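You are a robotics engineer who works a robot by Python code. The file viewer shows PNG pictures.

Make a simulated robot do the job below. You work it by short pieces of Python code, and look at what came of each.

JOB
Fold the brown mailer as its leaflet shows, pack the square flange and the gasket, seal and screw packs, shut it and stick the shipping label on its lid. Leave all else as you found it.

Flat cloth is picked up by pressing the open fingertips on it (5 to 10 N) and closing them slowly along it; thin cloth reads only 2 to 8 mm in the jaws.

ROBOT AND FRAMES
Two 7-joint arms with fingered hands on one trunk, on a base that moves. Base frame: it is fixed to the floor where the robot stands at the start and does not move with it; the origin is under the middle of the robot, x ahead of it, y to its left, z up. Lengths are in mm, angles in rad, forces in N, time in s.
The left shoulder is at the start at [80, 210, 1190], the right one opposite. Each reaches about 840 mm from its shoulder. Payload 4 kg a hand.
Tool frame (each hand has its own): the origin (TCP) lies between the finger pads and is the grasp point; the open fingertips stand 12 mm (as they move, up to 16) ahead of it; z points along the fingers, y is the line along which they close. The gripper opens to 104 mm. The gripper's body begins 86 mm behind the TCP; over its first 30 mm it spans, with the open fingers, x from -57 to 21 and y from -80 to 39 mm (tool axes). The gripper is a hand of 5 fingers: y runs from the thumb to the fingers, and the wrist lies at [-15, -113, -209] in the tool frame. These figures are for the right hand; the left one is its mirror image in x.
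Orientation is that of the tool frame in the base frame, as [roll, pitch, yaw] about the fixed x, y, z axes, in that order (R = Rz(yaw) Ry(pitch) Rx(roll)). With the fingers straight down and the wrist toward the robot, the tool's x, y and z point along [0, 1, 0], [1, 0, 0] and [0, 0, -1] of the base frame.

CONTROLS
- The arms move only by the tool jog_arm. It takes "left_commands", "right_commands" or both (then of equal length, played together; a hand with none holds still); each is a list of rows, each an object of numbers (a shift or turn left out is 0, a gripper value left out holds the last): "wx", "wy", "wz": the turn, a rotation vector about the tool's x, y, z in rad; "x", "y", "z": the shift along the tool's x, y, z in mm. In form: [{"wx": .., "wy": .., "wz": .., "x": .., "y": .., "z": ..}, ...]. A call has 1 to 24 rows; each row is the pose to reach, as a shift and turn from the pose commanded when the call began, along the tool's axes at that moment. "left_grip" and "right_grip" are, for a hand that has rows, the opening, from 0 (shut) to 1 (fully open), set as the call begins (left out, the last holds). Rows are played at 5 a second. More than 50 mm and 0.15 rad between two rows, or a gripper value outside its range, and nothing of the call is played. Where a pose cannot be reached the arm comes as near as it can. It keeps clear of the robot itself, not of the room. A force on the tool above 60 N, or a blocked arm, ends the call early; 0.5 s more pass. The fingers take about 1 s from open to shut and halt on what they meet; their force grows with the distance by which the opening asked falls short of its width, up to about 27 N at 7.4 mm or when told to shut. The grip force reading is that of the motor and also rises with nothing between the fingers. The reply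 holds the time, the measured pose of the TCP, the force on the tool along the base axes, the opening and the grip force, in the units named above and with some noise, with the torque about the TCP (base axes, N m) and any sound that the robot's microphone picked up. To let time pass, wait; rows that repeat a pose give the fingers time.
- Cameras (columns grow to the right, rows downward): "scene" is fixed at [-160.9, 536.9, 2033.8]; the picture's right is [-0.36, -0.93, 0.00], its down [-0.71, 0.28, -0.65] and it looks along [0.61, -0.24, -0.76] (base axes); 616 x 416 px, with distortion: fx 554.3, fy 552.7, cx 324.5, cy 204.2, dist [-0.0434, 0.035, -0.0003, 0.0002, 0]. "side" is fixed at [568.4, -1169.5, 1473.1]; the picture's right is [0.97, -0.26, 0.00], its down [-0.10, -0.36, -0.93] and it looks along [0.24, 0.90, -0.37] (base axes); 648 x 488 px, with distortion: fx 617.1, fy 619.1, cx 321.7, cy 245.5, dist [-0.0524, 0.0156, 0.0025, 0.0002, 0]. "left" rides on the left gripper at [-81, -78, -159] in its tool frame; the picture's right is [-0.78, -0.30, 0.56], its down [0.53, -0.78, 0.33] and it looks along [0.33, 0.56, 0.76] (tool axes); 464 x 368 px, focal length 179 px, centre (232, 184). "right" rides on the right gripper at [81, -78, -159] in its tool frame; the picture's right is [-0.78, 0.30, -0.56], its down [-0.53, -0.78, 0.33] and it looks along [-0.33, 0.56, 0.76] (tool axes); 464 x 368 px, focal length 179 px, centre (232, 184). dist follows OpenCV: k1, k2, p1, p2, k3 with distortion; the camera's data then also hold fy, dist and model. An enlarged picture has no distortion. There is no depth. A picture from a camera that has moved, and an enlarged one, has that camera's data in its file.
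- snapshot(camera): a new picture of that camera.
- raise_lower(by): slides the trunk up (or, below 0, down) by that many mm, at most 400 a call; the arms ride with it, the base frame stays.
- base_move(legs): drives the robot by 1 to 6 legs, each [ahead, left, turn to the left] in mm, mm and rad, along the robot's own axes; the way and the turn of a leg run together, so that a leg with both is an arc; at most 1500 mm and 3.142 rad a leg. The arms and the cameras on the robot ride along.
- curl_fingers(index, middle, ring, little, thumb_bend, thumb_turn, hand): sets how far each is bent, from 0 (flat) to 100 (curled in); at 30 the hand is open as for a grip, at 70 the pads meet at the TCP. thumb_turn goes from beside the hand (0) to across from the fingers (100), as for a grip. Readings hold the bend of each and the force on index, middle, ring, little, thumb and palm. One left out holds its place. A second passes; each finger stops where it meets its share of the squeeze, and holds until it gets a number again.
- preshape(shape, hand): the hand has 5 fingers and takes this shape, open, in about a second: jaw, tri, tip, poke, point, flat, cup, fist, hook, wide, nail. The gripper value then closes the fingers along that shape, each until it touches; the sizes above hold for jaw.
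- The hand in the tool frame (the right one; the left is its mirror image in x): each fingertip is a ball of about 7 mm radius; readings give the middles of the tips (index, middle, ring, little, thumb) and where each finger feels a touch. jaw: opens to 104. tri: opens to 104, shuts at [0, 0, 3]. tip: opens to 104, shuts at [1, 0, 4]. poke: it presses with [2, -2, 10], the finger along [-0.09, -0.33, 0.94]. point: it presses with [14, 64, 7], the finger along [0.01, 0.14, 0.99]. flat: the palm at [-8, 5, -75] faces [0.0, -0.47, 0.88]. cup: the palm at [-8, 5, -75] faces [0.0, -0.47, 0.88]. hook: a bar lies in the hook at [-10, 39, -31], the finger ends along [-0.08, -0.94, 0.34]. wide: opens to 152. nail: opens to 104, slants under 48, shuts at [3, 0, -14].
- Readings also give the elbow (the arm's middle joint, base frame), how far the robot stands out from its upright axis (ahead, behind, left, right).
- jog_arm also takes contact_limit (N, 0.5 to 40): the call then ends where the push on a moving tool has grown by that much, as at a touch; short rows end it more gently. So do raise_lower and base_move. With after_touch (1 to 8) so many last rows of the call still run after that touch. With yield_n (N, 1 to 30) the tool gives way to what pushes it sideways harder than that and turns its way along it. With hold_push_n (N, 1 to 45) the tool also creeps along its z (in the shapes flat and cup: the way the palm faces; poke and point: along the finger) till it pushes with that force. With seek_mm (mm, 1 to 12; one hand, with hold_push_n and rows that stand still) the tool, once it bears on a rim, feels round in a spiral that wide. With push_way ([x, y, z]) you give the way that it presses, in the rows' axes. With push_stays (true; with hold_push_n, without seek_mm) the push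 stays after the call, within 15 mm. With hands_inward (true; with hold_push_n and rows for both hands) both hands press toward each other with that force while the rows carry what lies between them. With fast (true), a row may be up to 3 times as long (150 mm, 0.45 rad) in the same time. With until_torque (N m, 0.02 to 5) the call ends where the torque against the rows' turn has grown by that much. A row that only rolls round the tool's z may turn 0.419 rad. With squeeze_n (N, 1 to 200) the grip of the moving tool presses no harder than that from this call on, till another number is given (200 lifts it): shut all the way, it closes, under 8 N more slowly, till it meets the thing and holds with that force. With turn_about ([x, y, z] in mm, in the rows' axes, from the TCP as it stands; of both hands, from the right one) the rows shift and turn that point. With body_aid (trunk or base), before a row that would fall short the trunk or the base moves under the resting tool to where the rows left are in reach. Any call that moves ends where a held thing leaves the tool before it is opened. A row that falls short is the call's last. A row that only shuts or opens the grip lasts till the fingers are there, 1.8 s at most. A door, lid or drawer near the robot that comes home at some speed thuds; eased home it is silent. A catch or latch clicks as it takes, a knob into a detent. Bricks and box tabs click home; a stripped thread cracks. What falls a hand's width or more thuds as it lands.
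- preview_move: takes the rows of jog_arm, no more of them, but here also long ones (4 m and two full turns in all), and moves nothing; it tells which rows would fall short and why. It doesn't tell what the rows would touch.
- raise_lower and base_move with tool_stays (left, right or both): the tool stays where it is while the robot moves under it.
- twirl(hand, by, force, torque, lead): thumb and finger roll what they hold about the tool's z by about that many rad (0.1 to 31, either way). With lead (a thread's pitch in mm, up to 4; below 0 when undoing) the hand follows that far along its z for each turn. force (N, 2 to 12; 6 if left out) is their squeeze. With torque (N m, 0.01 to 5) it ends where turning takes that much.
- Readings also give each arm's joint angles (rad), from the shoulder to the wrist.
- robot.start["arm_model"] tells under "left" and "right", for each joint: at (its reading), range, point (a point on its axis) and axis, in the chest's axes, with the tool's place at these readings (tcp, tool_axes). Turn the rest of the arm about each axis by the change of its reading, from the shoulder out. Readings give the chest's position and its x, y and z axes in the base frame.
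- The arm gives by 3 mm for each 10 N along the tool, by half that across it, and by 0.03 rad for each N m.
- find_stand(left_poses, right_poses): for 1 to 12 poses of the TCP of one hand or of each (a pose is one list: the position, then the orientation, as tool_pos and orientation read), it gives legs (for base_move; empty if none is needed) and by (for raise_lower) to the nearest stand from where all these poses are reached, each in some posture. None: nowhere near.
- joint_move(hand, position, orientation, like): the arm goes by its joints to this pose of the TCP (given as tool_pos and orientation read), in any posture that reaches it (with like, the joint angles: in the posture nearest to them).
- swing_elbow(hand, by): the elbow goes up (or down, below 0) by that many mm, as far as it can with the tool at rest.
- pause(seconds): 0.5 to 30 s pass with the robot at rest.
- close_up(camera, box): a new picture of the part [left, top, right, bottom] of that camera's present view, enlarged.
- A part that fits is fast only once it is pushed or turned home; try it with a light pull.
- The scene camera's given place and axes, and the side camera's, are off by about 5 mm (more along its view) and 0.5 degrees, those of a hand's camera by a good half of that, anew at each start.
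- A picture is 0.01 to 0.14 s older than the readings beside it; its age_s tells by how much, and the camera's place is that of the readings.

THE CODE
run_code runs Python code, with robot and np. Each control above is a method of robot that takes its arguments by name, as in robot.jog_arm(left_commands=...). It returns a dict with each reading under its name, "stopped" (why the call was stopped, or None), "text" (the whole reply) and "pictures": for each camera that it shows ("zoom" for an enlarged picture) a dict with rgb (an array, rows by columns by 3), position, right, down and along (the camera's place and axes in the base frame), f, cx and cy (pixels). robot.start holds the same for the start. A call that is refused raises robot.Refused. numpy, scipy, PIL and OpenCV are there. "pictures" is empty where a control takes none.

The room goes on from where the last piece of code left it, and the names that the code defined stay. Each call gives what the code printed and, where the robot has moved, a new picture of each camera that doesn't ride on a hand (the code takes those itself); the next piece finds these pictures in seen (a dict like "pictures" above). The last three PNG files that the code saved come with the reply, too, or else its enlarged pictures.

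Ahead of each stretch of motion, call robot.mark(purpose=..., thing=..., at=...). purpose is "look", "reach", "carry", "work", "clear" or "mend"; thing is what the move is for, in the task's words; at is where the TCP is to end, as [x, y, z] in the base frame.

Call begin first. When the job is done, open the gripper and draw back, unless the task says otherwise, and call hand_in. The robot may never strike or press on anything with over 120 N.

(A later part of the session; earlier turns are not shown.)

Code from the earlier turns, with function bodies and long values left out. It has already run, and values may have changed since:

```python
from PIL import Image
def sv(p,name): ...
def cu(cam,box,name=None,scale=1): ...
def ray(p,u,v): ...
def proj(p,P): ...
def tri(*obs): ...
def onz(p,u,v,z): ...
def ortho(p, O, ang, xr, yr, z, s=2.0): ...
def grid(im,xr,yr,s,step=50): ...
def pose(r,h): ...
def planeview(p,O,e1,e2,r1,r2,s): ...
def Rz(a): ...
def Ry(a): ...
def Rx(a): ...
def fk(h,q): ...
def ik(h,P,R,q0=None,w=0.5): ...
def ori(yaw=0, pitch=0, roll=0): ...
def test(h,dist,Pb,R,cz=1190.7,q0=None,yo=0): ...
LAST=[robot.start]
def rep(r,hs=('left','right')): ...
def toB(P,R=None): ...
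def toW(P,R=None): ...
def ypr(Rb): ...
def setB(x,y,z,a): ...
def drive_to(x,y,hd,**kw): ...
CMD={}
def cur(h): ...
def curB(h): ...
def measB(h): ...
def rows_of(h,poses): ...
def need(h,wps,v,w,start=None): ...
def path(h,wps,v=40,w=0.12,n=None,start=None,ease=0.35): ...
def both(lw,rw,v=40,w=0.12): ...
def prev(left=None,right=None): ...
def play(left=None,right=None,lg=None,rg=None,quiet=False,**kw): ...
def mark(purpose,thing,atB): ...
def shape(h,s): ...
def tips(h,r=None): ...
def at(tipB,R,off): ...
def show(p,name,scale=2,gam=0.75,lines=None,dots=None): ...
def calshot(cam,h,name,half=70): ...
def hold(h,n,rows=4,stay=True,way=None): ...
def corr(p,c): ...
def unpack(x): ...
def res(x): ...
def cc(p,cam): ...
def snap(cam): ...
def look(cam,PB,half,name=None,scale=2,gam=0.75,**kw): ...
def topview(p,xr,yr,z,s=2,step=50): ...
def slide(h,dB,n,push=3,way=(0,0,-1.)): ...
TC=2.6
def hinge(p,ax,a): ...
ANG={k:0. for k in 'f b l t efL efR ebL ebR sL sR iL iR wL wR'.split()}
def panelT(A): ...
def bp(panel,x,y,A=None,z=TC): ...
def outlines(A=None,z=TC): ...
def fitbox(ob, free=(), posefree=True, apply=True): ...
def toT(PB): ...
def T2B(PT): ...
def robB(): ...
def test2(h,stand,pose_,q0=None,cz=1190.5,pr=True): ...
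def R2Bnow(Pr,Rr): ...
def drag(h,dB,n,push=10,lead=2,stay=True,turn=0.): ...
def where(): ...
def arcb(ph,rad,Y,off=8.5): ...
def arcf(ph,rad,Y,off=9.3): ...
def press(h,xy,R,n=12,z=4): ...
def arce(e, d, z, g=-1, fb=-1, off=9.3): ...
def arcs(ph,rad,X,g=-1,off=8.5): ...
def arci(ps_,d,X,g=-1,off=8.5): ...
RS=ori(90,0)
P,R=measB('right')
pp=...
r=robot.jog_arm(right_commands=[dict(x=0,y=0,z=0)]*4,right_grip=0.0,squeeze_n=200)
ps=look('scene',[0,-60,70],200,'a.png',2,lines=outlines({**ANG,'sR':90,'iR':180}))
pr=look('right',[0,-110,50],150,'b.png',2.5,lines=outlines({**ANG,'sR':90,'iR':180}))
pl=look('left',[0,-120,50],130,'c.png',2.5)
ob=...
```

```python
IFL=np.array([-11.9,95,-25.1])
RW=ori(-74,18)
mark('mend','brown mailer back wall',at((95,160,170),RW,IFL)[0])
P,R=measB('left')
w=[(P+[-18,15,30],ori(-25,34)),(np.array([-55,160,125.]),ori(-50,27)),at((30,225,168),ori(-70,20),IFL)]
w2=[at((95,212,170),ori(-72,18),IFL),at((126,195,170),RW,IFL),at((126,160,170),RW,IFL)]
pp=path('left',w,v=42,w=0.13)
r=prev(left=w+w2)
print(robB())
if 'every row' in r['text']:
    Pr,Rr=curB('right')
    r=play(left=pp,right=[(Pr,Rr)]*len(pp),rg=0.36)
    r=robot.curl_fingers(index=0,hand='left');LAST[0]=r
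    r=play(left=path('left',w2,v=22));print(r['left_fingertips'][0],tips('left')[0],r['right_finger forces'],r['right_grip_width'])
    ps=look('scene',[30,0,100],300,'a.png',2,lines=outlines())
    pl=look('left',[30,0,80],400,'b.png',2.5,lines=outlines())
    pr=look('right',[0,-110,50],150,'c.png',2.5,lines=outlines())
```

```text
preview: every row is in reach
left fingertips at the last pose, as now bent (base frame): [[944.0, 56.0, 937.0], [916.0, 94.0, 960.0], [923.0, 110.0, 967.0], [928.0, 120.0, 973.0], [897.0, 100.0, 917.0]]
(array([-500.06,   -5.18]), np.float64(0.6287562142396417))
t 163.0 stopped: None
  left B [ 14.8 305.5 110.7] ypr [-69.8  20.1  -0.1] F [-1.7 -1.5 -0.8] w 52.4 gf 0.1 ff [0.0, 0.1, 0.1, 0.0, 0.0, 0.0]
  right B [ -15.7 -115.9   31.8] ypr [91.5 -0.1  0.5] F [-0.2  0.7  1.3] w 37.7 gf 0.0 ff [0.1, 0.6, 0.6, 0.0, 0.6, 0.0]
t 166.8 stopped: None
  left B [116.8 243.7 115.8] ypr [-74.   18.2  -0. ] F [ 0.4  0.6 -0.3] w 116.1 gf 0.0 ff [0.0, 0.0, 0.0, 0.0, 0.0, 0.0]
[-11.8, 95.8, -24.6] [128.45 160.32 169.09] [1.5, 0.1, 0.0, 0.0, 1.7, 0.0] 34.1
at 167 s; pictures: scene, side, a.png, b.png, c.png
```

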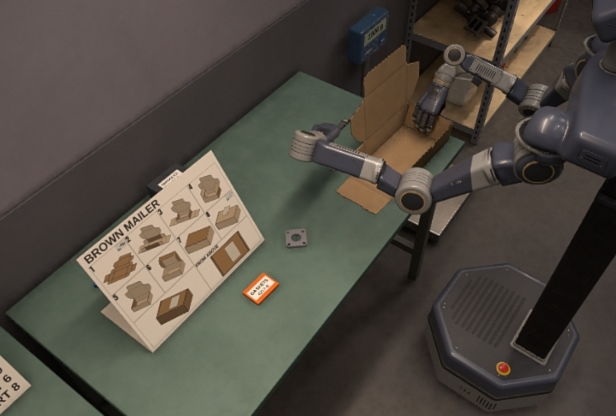

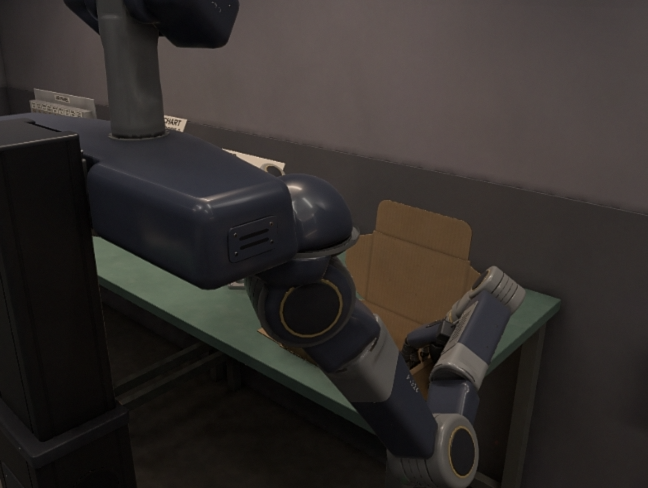

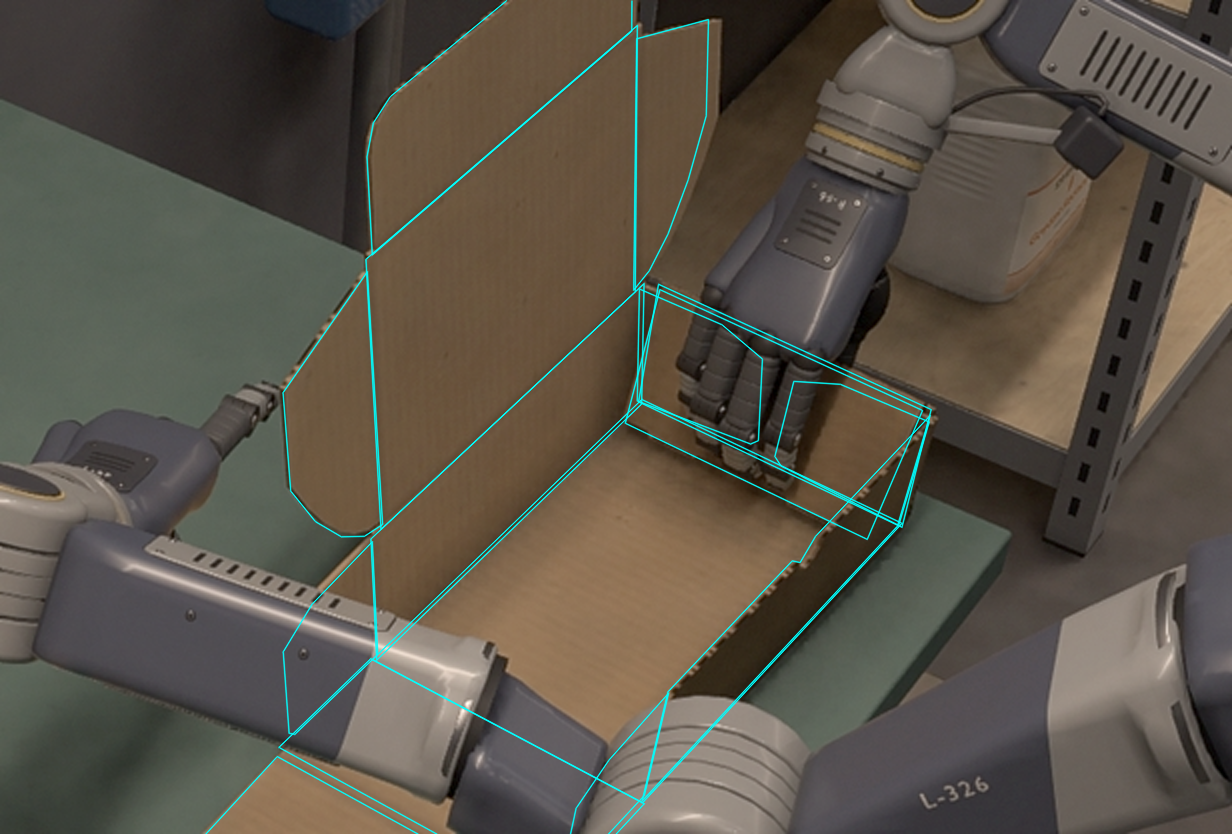

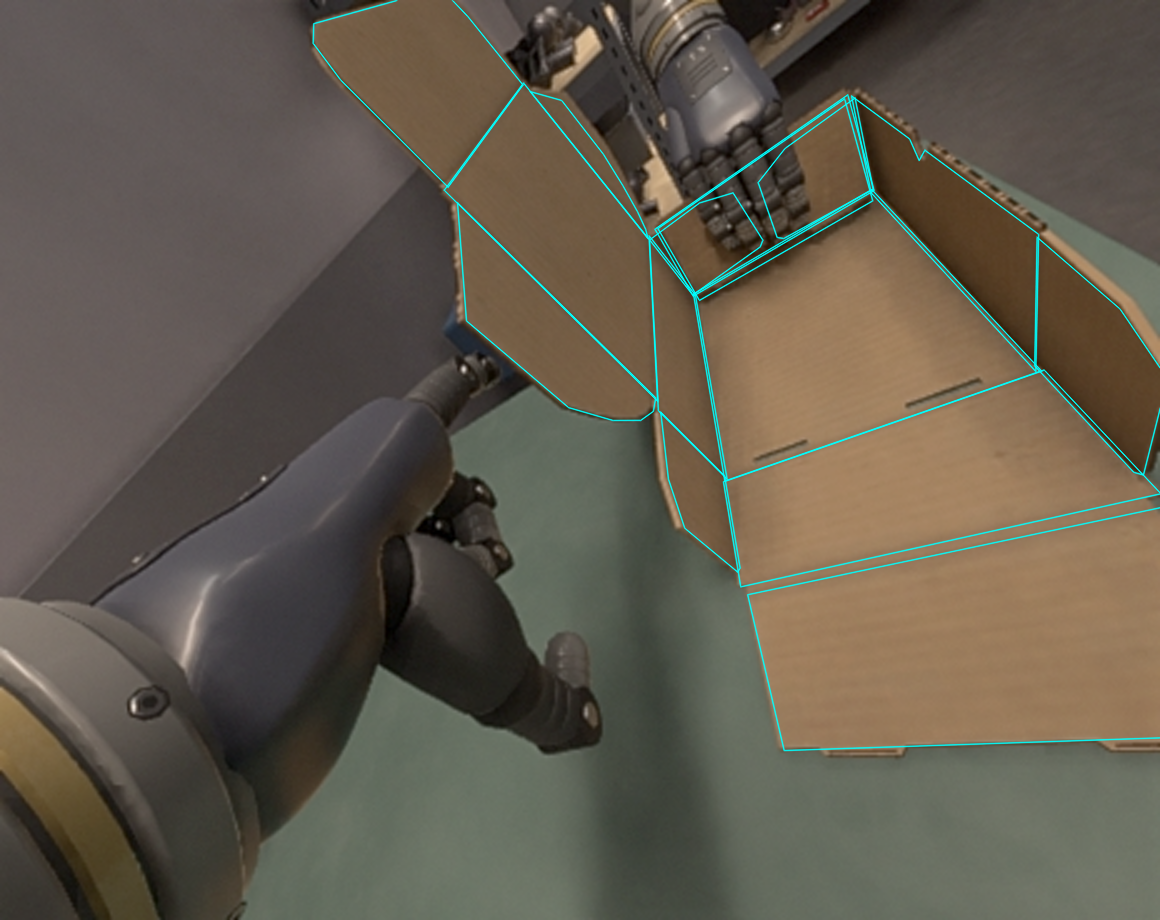

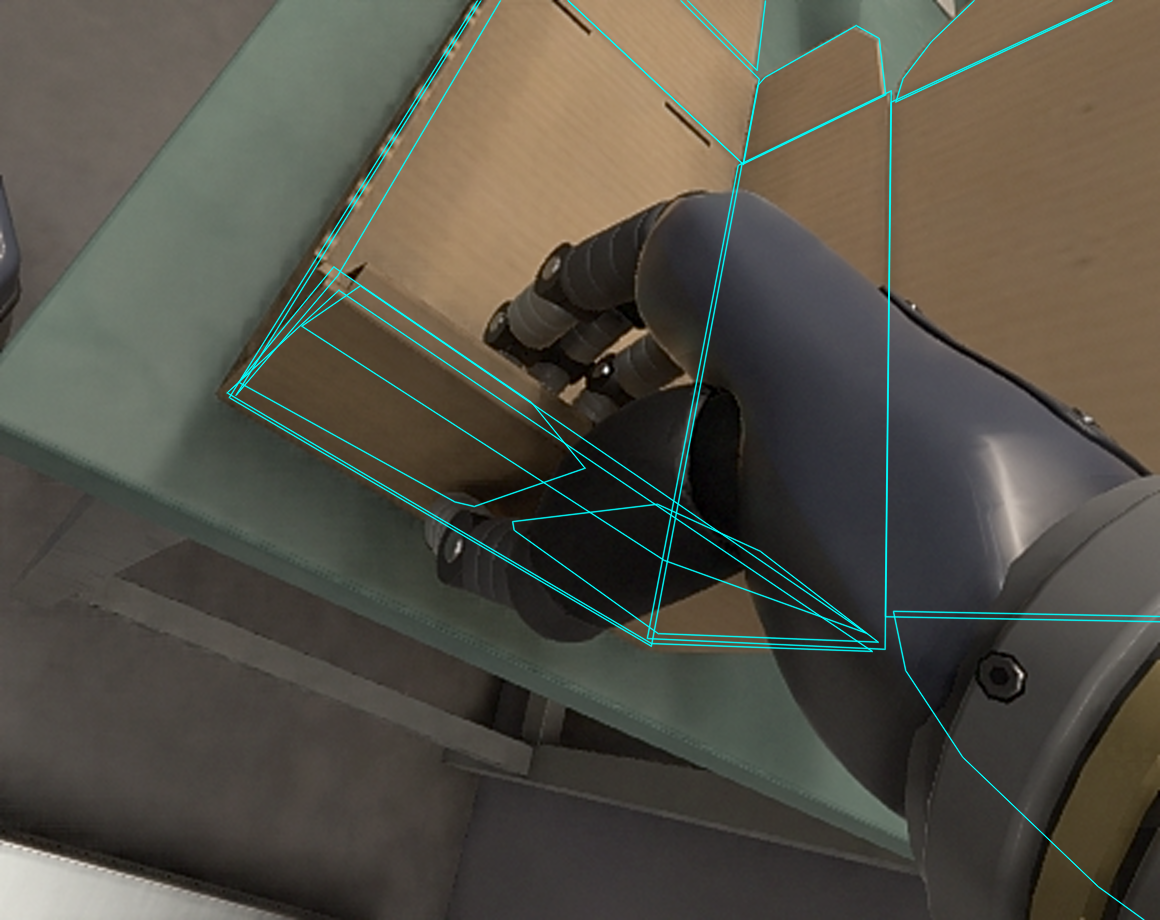

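```python
r=play(left=path('left',[at((89,160,170),RW,IFL)],v=7,ease=0.2))
print(tips('left')[0],r.get('left_touch'))
ps=look('scene',[30,0,100],300,'a.png',2,lines=outlines({**ANG,'b':90}))
pl=look('left',[30,0,80],400,'b.png',2.5,lines=outlines({**ANG,'b':90}))
```

```text
t 168.5 stopped: None
  left B [ 78.4 243.9 115.8] ypr [-73.9  18.3  -0.1] F [ 0.3 -0.9 -0.4] w 123.3 gf 0.3 ff [0.3, 0.0, 0.0, 0.1, 0.1, 0.1]
[ 90.5  156.82 178.01] [[-20.1, 71.1, -53.1], None, None, None, None]
at 168 s; pictures: scene, side, a.png, b.png
```

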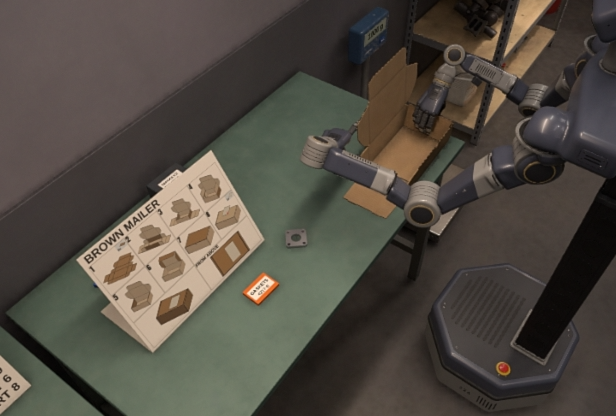

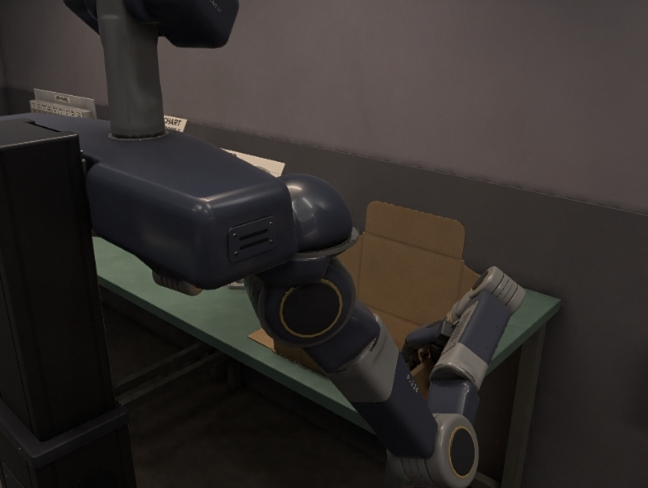

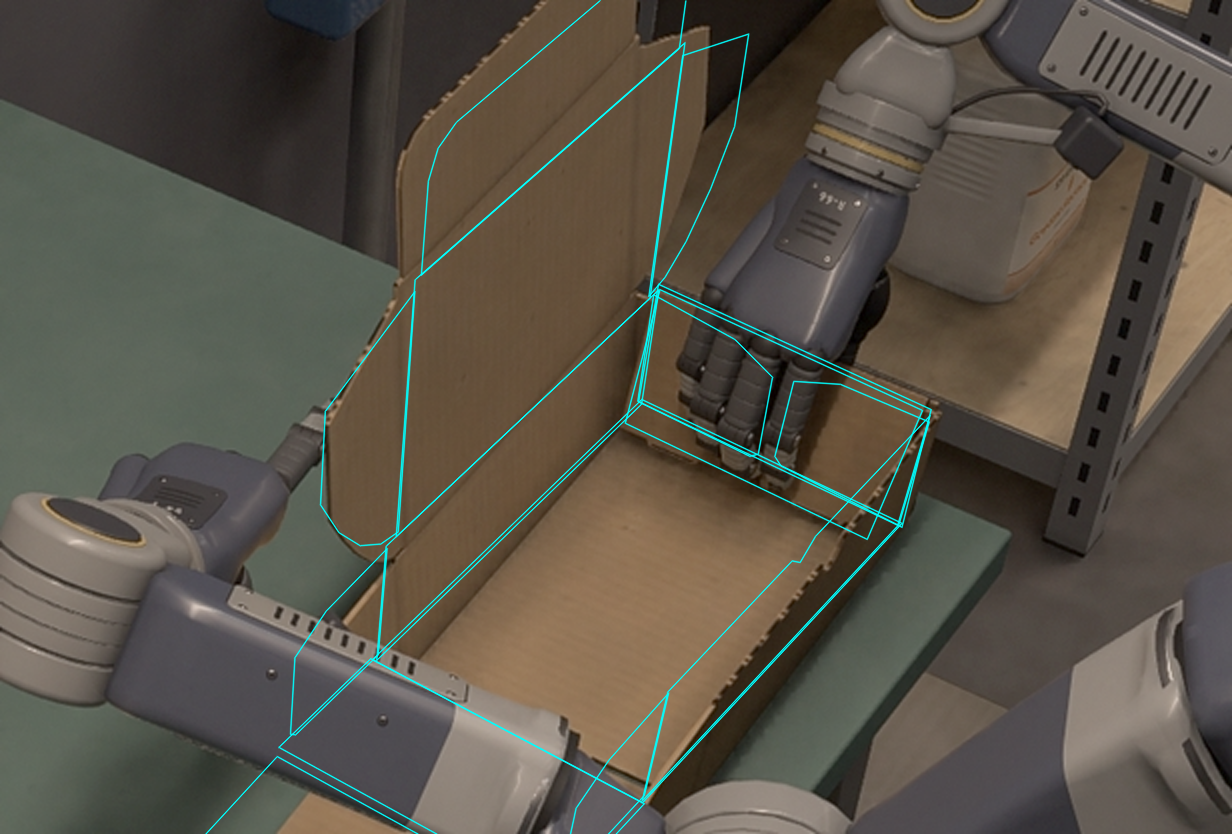

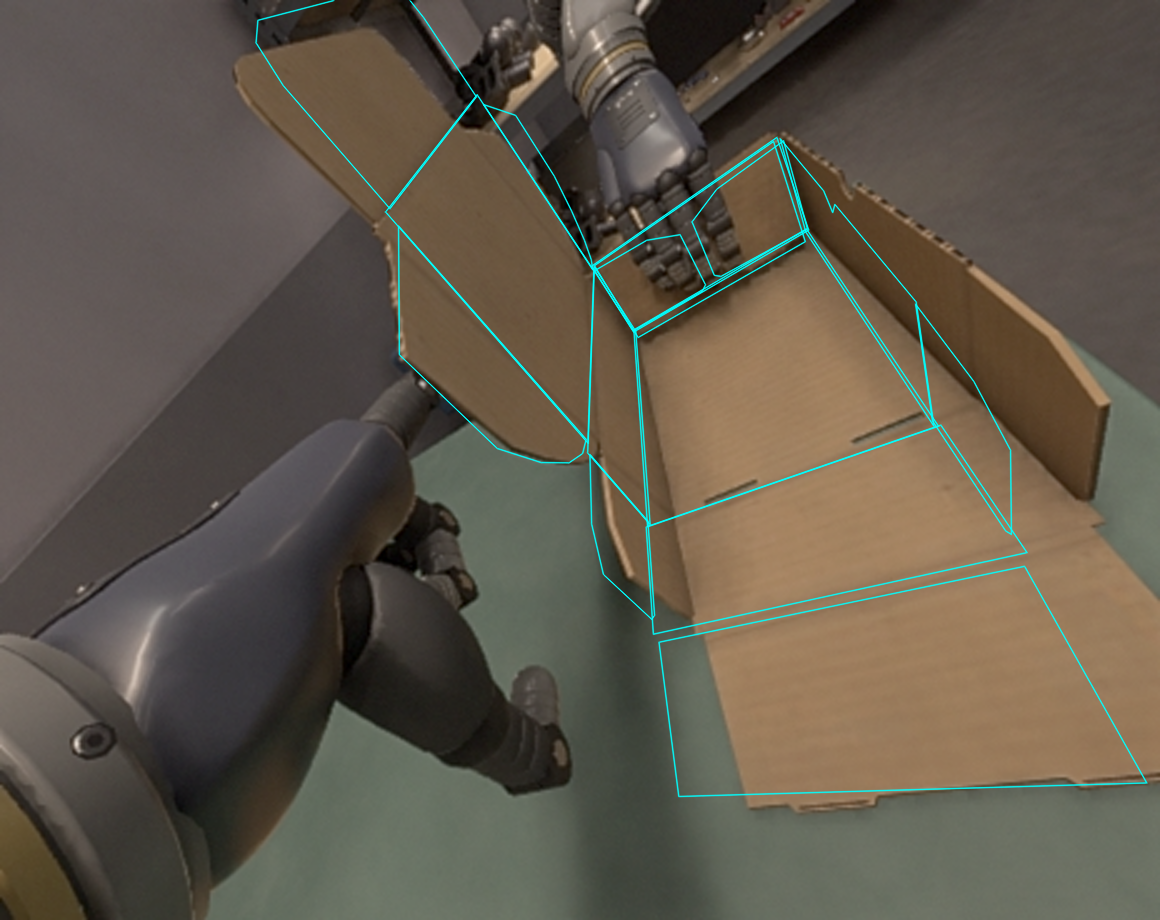

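```python
ob=[(ps,2,'l',311,114.5,TC/2,397,283),(ps,2,'l',311,-114.5,TC/2,638,38),(ps,2,'wL',279.5,181.6,0,326,422),(ps,2,'iR',73,-283.6,0,623,424),(ps,2,'sR',-80,-202.5,TC/2,936,405),(ps,2,'f',-155.4,123,TC/2,712,708),
(pl,2.5,'iL',73,283.6,TC,748,805),(pl,2.5,'sL',-80,202.5,TC,1104,522),(pl,2.5,'base',41.8,119.2,TC,731,491),(pl,2.5,'efL',-138,196.5,TC,1100,405),(pl,2.5,'f',-155.4,123,TC/2,968,262),(pl,2.5,'f',-155.4,-123,TC/2,783,135),(pl,2.5,'ebL',138,196.5,TC,633,578),(pl,2.5,'base',81,123.6,TC,674,517)]
fitbox(ob,['f','b','l','wL','iR'])
where();print(measB('right')[0],ypr(measB('right')[1]),tips('left')[0])
CMD['right']=None
mark('mend','brown mailer',[-14,-115,13])
r=play(right=[(np.array([-14,-115,36.]),RS)]*2+[(np.array([-14,-115,30.]),RS)],rg=1.0)
print(tips('right')[[0,1,2,4]],r.get('right_touch'))
ps=look('scene',[0,-60,70],200,'a.png',2,lines=outlines())
pl=look('left',[0,-100,50],150,'b.png',2.5)
```

```text
shift [-10.16  -0.1 ] turn 4.10 {'f': np.float64(86.9), 'b': np.float64(81.9), 'l': np.float64(3.3), 'wL': np.float64(3.4), 'iR': np.float64(164.5)} res [1.  1.  1.2 3.8 1.8 2.2 0.8 0.9 1.2 0.4 1.8 1.3 1.3 3.8]
box in table frame [122.4 152.    0. ] yaw vs table 1.2 corner in B [-125. -150.    0.] robot (array([-489.  ,   29.98]), np.float64(-3.4735982202987317))
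[ -13.69 -116.03   30.  ] [87.36 -0.15  0.46] [111.63 149.32 178.01]
t 169.6 stopped: None
  right B [ -14.  -116.3   32.5] ypr [89.5 -0.1 -0.5] F [-0.3  0.2 -0.2] w 101.5 gf 0.1 ff [0.2, 0.1, 0.0, 0.0, 0.1, 0.1]
[[ -19.31  -58.46   29.76]
 [  -2.27  -56.1    27.7 ]
 [  12.78  -56.71   32.74]
 [ -14.86 -176.     30.39]] None
at 170 s; pictures: scene, side, a.png, b.png
```

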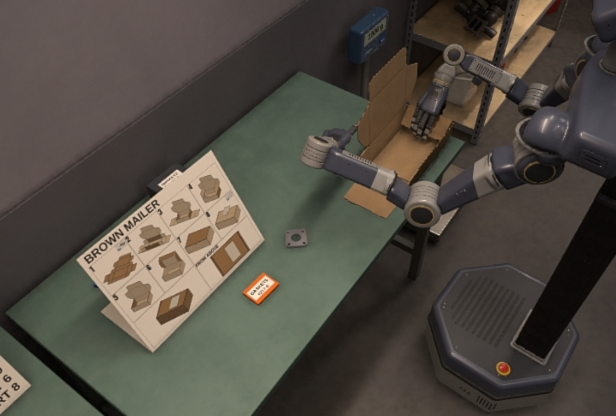

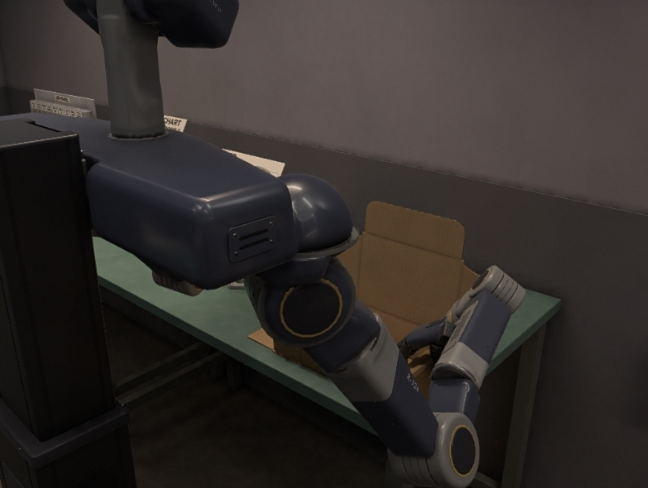

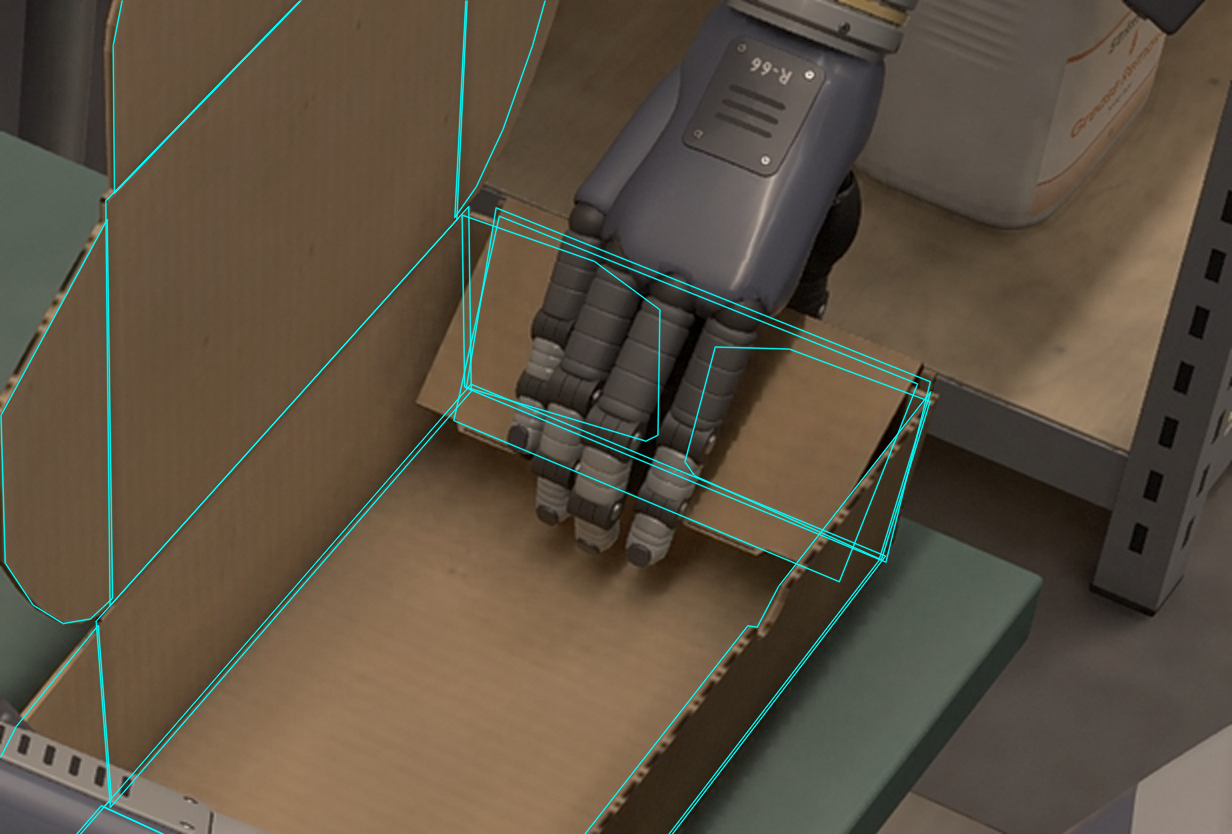

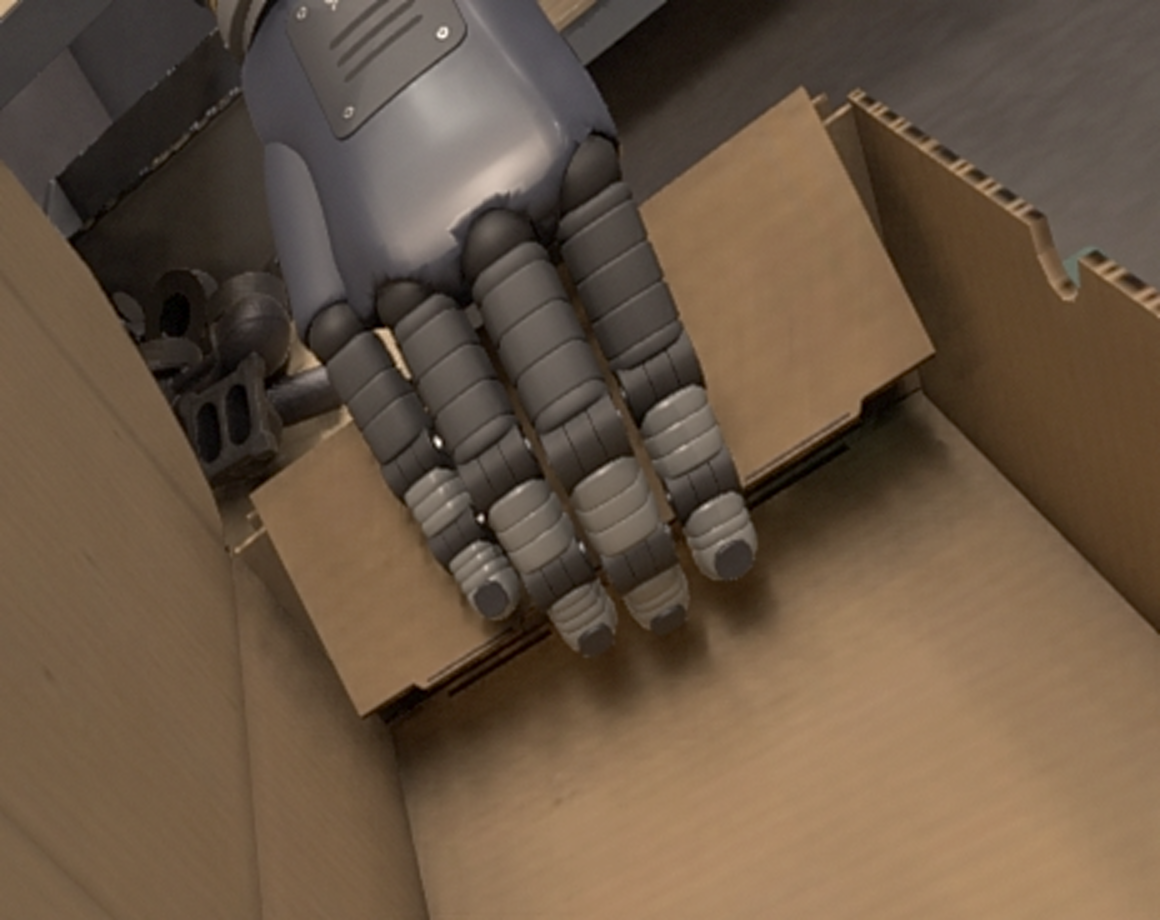

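```python
ANG['iR']=140
ps=look('scene',(0,0,30),330,'a.png',scale=2,lines=outlines(ANG))
pd=look('side',(0,0,30),300,'b.png',scale=2,lines=outlines(ANG))
pr=snap('right');pl=snap('left')
im=np.concatenate([np.asarray(pl['rgb']),np.asarray(pr['rgb'])],1).astype(np.uint8)
Image.fromarray(im).resize((im.shape[1]*2,im.shape[0]*2),Image.LANCZOS).save('c.png')
print(measB('left'),measB('right'));print(tips('left'),tips('right'));print(CMD)
print(LAST[0]['text'])
```

```text
(array([105.82, 235.94, 117.4 ]), array([[ 0.98,  0.2 ,  0.06],
       [ 0.21, -0.93, -0.31],
       [-0.  ,  0.31, -0.95]])) (array([ -13.99, -116.3 ,   32.5 ]), array([[-1.  ,  0.01,  0.01],
       [ 0.01,  1.  , -0.  ],
       [-0.01, -0.  , -1.  ]]))
[[111.88 152.07 171.1 ]
 [110.99 255.86 160.29]
 [124.09 264.47 167.37]
 [135.91 268.95 174.21]
 [ 98.29 270.89 118.91]] [[ -19.31  -58.46   29.76]
 [  -2.27  -56.1    27.7 ]
 [  12.78  -56.71   32.74]
 [  28.79  -61.01   50.99]
 [ -14.86 -176.     30.39]]
{'left': (array([891.05,  55.27, 916.77]), array([[ 0.69,  0.69,  0.22],
       [ 0.73, -0.65, -0.21],
       [ 0.  ,  0.31, -0.95]])), 'right': (array([ 992.26, -301.13,  830.  ]), array([[-0.82, -0.57,  0.  ],
       [-0.57,  0.82,  0.  ],
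       [ 0.  ,  0.  , -1.  ]]))}
time_s: 169.6
left_tool_pos: [891.7, 55.8, 917.4]
left_orientation: [2.824, 0.0, 0.813]
left_force: [0.0, -0.3, -0.6]
left_torque: [-0.01, -0.01, 0.0]
left_grip_width: 116.1
left_grip_force: 0.2
left_shape: fingers
left_bend: [1.0, 93.0, 95.0, 96.0, 38.0, 100.0]
left_finger forces: [0.3, 0.0, 0.0, 0.0, 0.1, 0.0]
left_fingertips: [[-11.5, 95.9, -25.0], [9.2, -4.1, -46.5], [23.8, -7.3, -55.0], [36.3, -7.0, -62.1], [-0.1, -33.5, -12.6]]
left_joint angles: [0.482, 0.899, -0.171, 0.934, 1.127, -1.772, -1.401]
left_elbow: [590.1, -34.1, 987.3]
right_tool_pos: [993.0, -302.2, 832.5]
right_orientation: [-3.14, 0.009, -2.546]
right_force: [-0.4, 0.0, -0.2]
right_torque: [0.0, 0.01, 0.01]
right_grip_width: 101.5
right_grip_force: 0.1
right_shape: jaw
right_bend: [31.0, 29.0, 30.0, 31.0, 30.0, 97.0]
right_finger forces: [0.2, 0.1, 0.0, 0.0, 0.1, 0.1]
right_fingertips: [[5.8, 57.8, 2.6], [-11.2, 60.3, 4.8], [-26.3, 59.8, -0.1], [-42.5, 55.6, -18.2], [0.4, -59.7, 2.2]]
right_joint angles: [0.511, 0.665, -0.731, 1.347, 1.077, -1.677, -1.269]
right_elbow: [869.7, -595.4, 943.2]
right joints allow a turn about the tool's z of: [2.793, -2.094]
trunk travel left (down, up): [-565.0, 275.0]
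robot x, y, heading: [518.9, -451.4, 0.543]
stands out: [639.0, 270.0, 464.0, 371.0]
chest position: [521.2, -447.2, 1189.8]
chest axes: [[0.8557, 0.5174, -0.003], [-0.5174, 0.8557, -0.0004], [0.0024, 0.0019, 1.0]]
at 170 s; pictures: a.png, b.png, c.png
```

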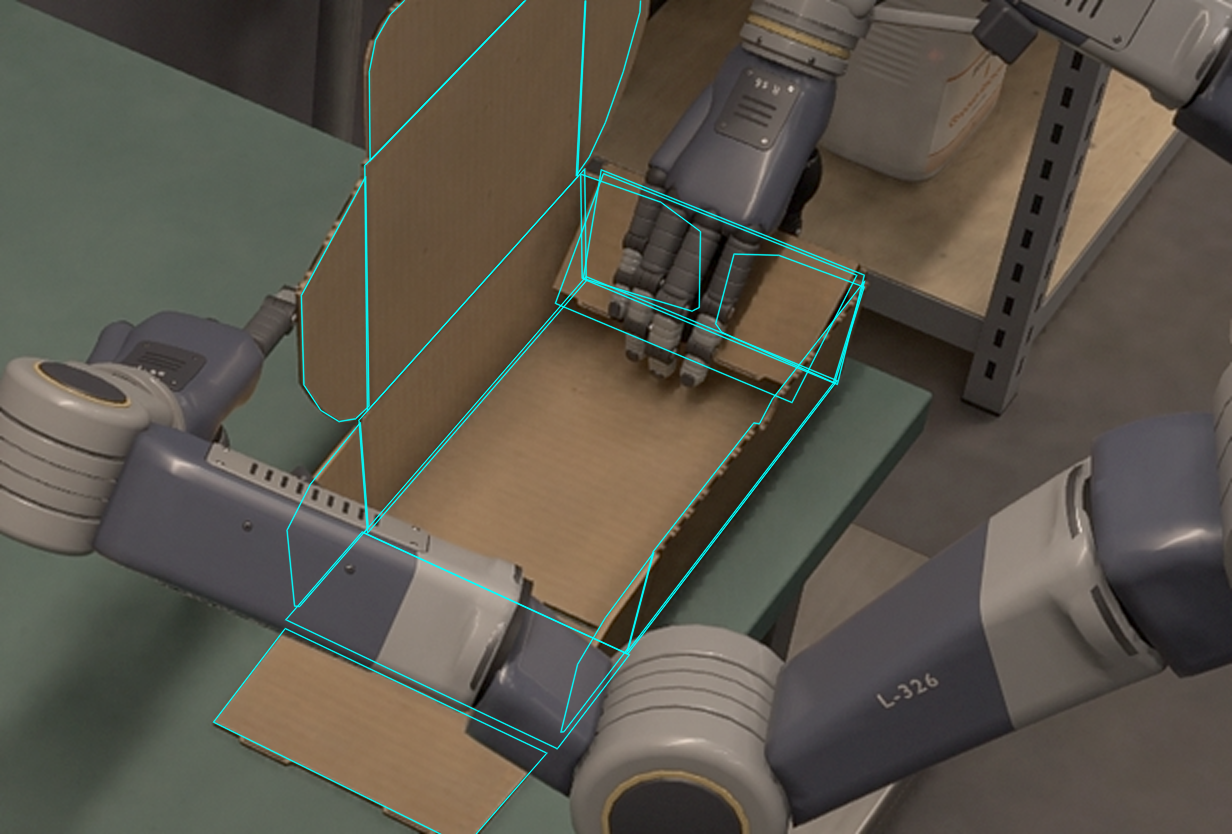

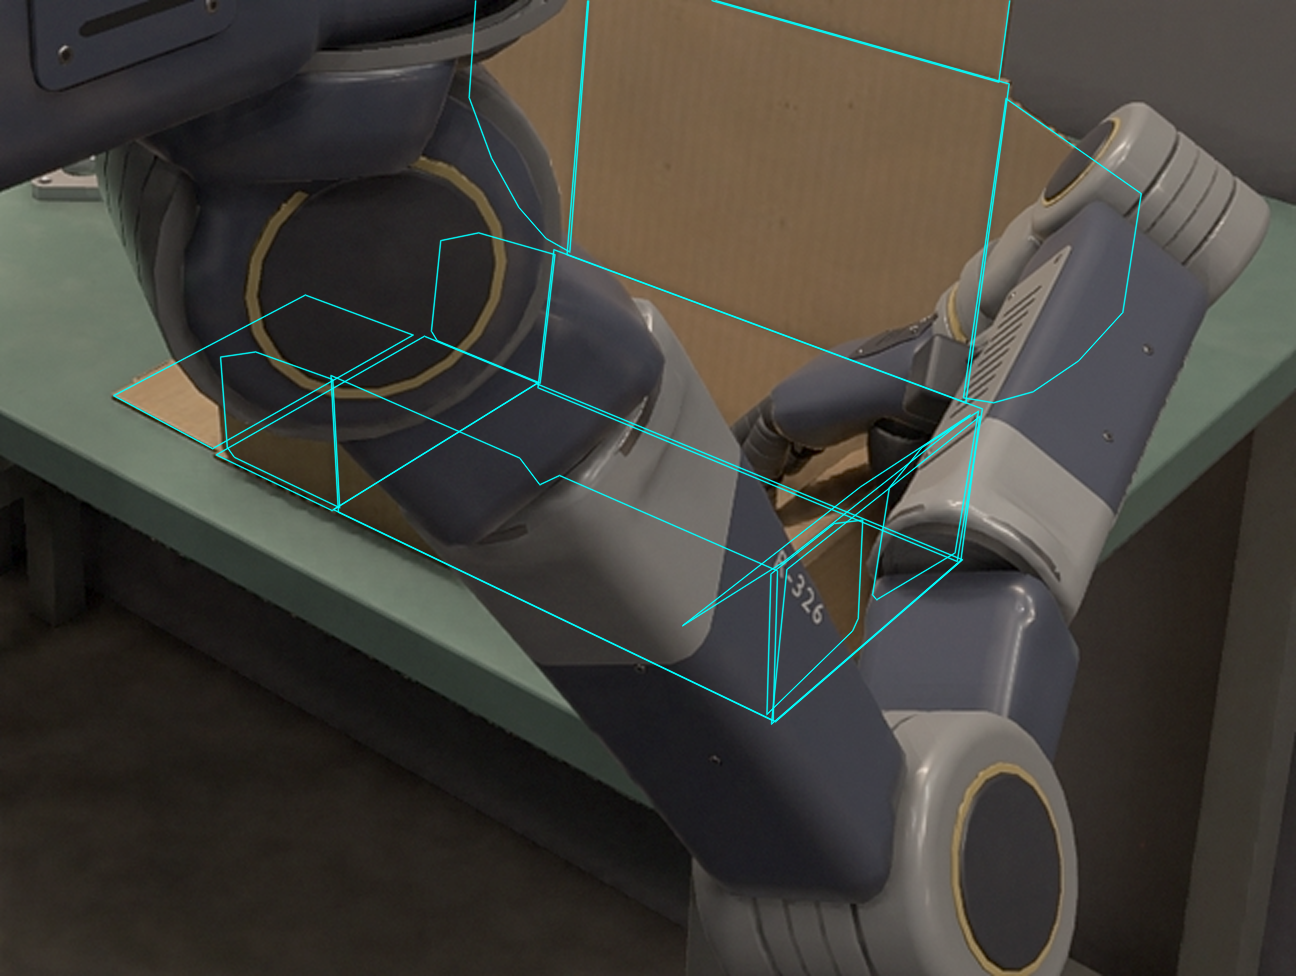

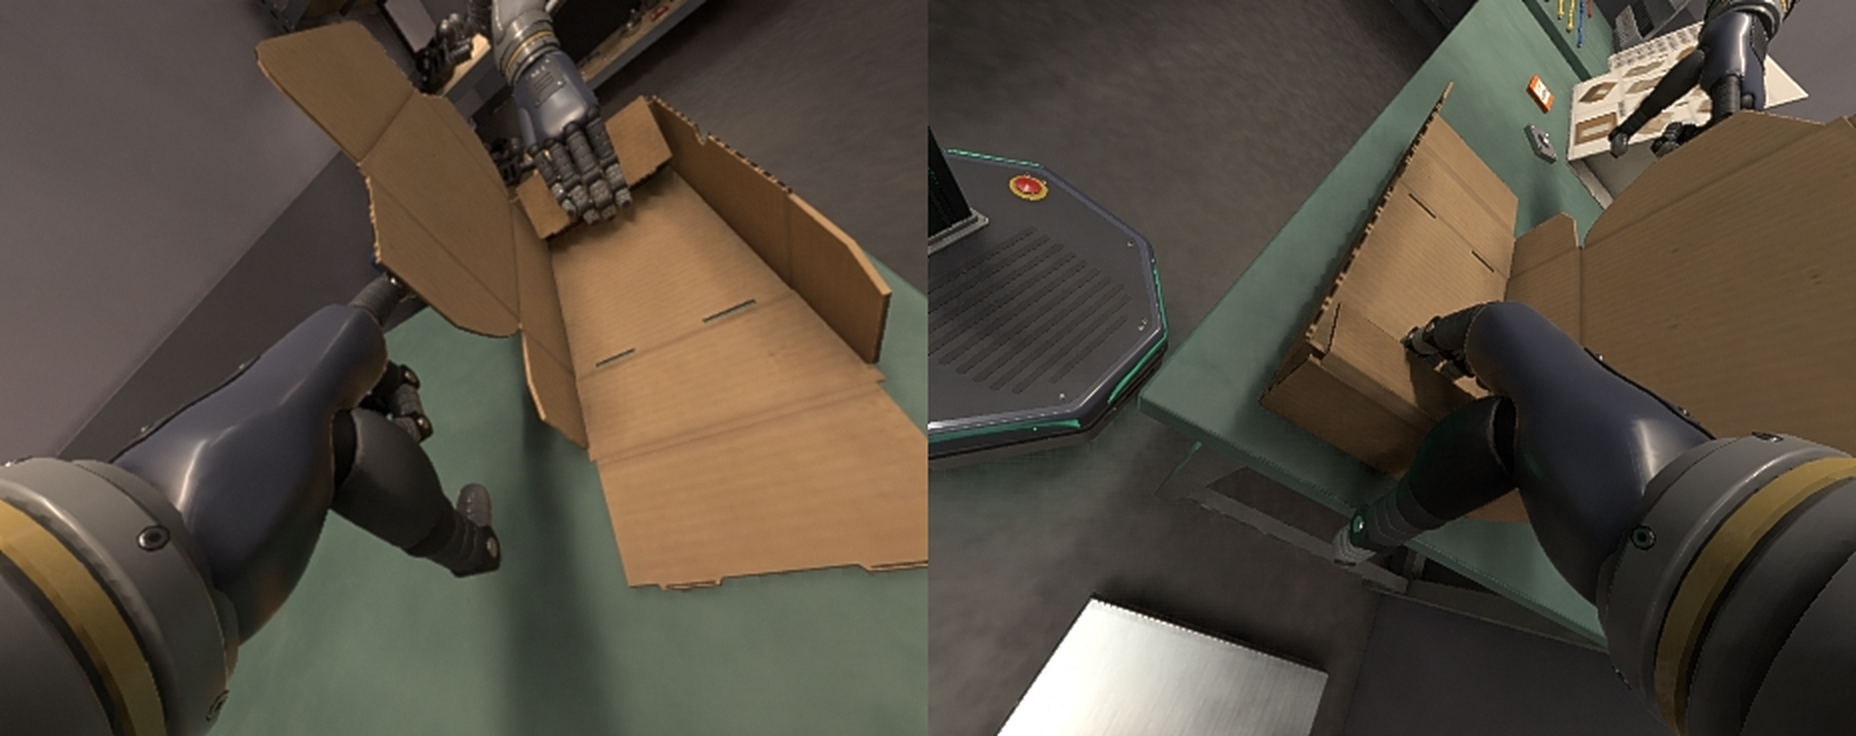

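```python
mark('mend','right side wall of the mailer',(-14,-115,13))
r=play(right=path('right',[(np.array([-14,-116,15.]),RS)],v=8,ease=0.2),contact_limit=4)
r=hold('right',12,3)
print(tips('right'),tips('left'))
print(r['right_finger forces'])
```

```text
t 170.7 stopped: None
  right B [ -13.3 -117.1   16.6] ypr [89.5 -0.1 -0.5] F [1.  0.4 0.6] w 101.4 gf 0.0 ff [0.8, 0.0, 0.0, 0.0, 0.0, 0.1]
t 171.8 stopped: None
  right B [ -13.9 -115.9   12.6] ypr [89.8  1.1 -0.7] F [-1.5 -0.1 10.3] w 100.6 gf 0.0 ff [2.6, 10.7, 0.0, 0.1, 0.0, 0.0]
[[ -19.57  -62.75    8.76]
 [  -2.16  -56.15   10.62]
 [  12.59  -56.18   14.21]
 [  28.54  -60.8    32.44]
 [ -14.53 -175.5     9.23]] [[111.49 151.65 171.15]
 [110.91 255.47 160.65]
 [124.03 264.02 167.74]
 [135.88 268.45 174.59]
 [ 98.22 270.66 119.32]]
[2.6, 10.7, 0.0, 0.1, 0.0, 0.0]
at 172 s; pictures: scene, side
```

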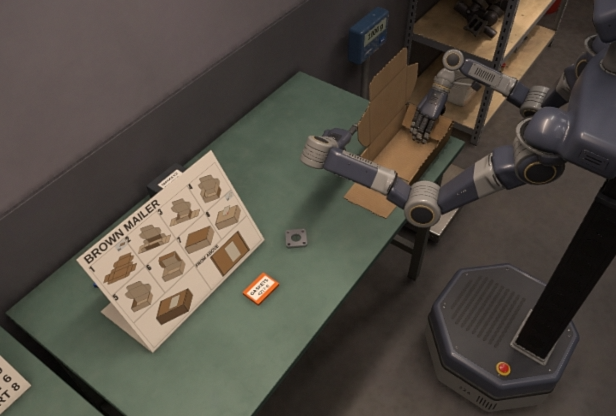

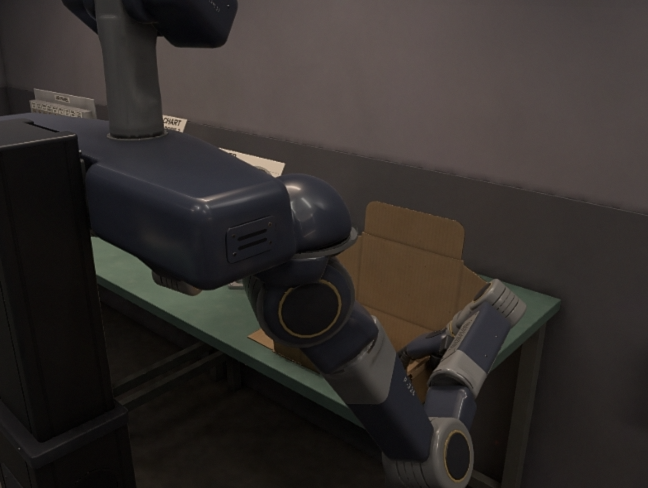

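```python
P,R=curB('left')
mark('mend','back wall of the mailer',P+[-25,0,0])
r=play(left=path('left',[(P+[-25,0,0],R)],v=6))
print(tips('left')[0],r['left_finger forces'],r['left_force'])
ANG['b']=89
ps=look('scene',(30,0,80),230,'a.png',scale=2,lines=outlines(ANG))
pd=look('side',(60,-60,120),230,'b.png',scale=2,lines=outlines(ANG))
```

```text
t 173.4 stopped: None
  left B [ 81.5 236.9 117.6] ypr [-78.   18.1  -0.1] F [-0.   0.1  0. ] w 118.9 gf 0.6 ff [0.2, 0.0, 0.1, 0.0, 0.0, 0.1]
[ 88.41 151.74 174.01] [0.2, 0.0, 0.1, 0.0, 0.0, 0.1] [-0.1, 0.1, 0.0]
at 173 s; pictures: scene, side, a.png, b.png
```

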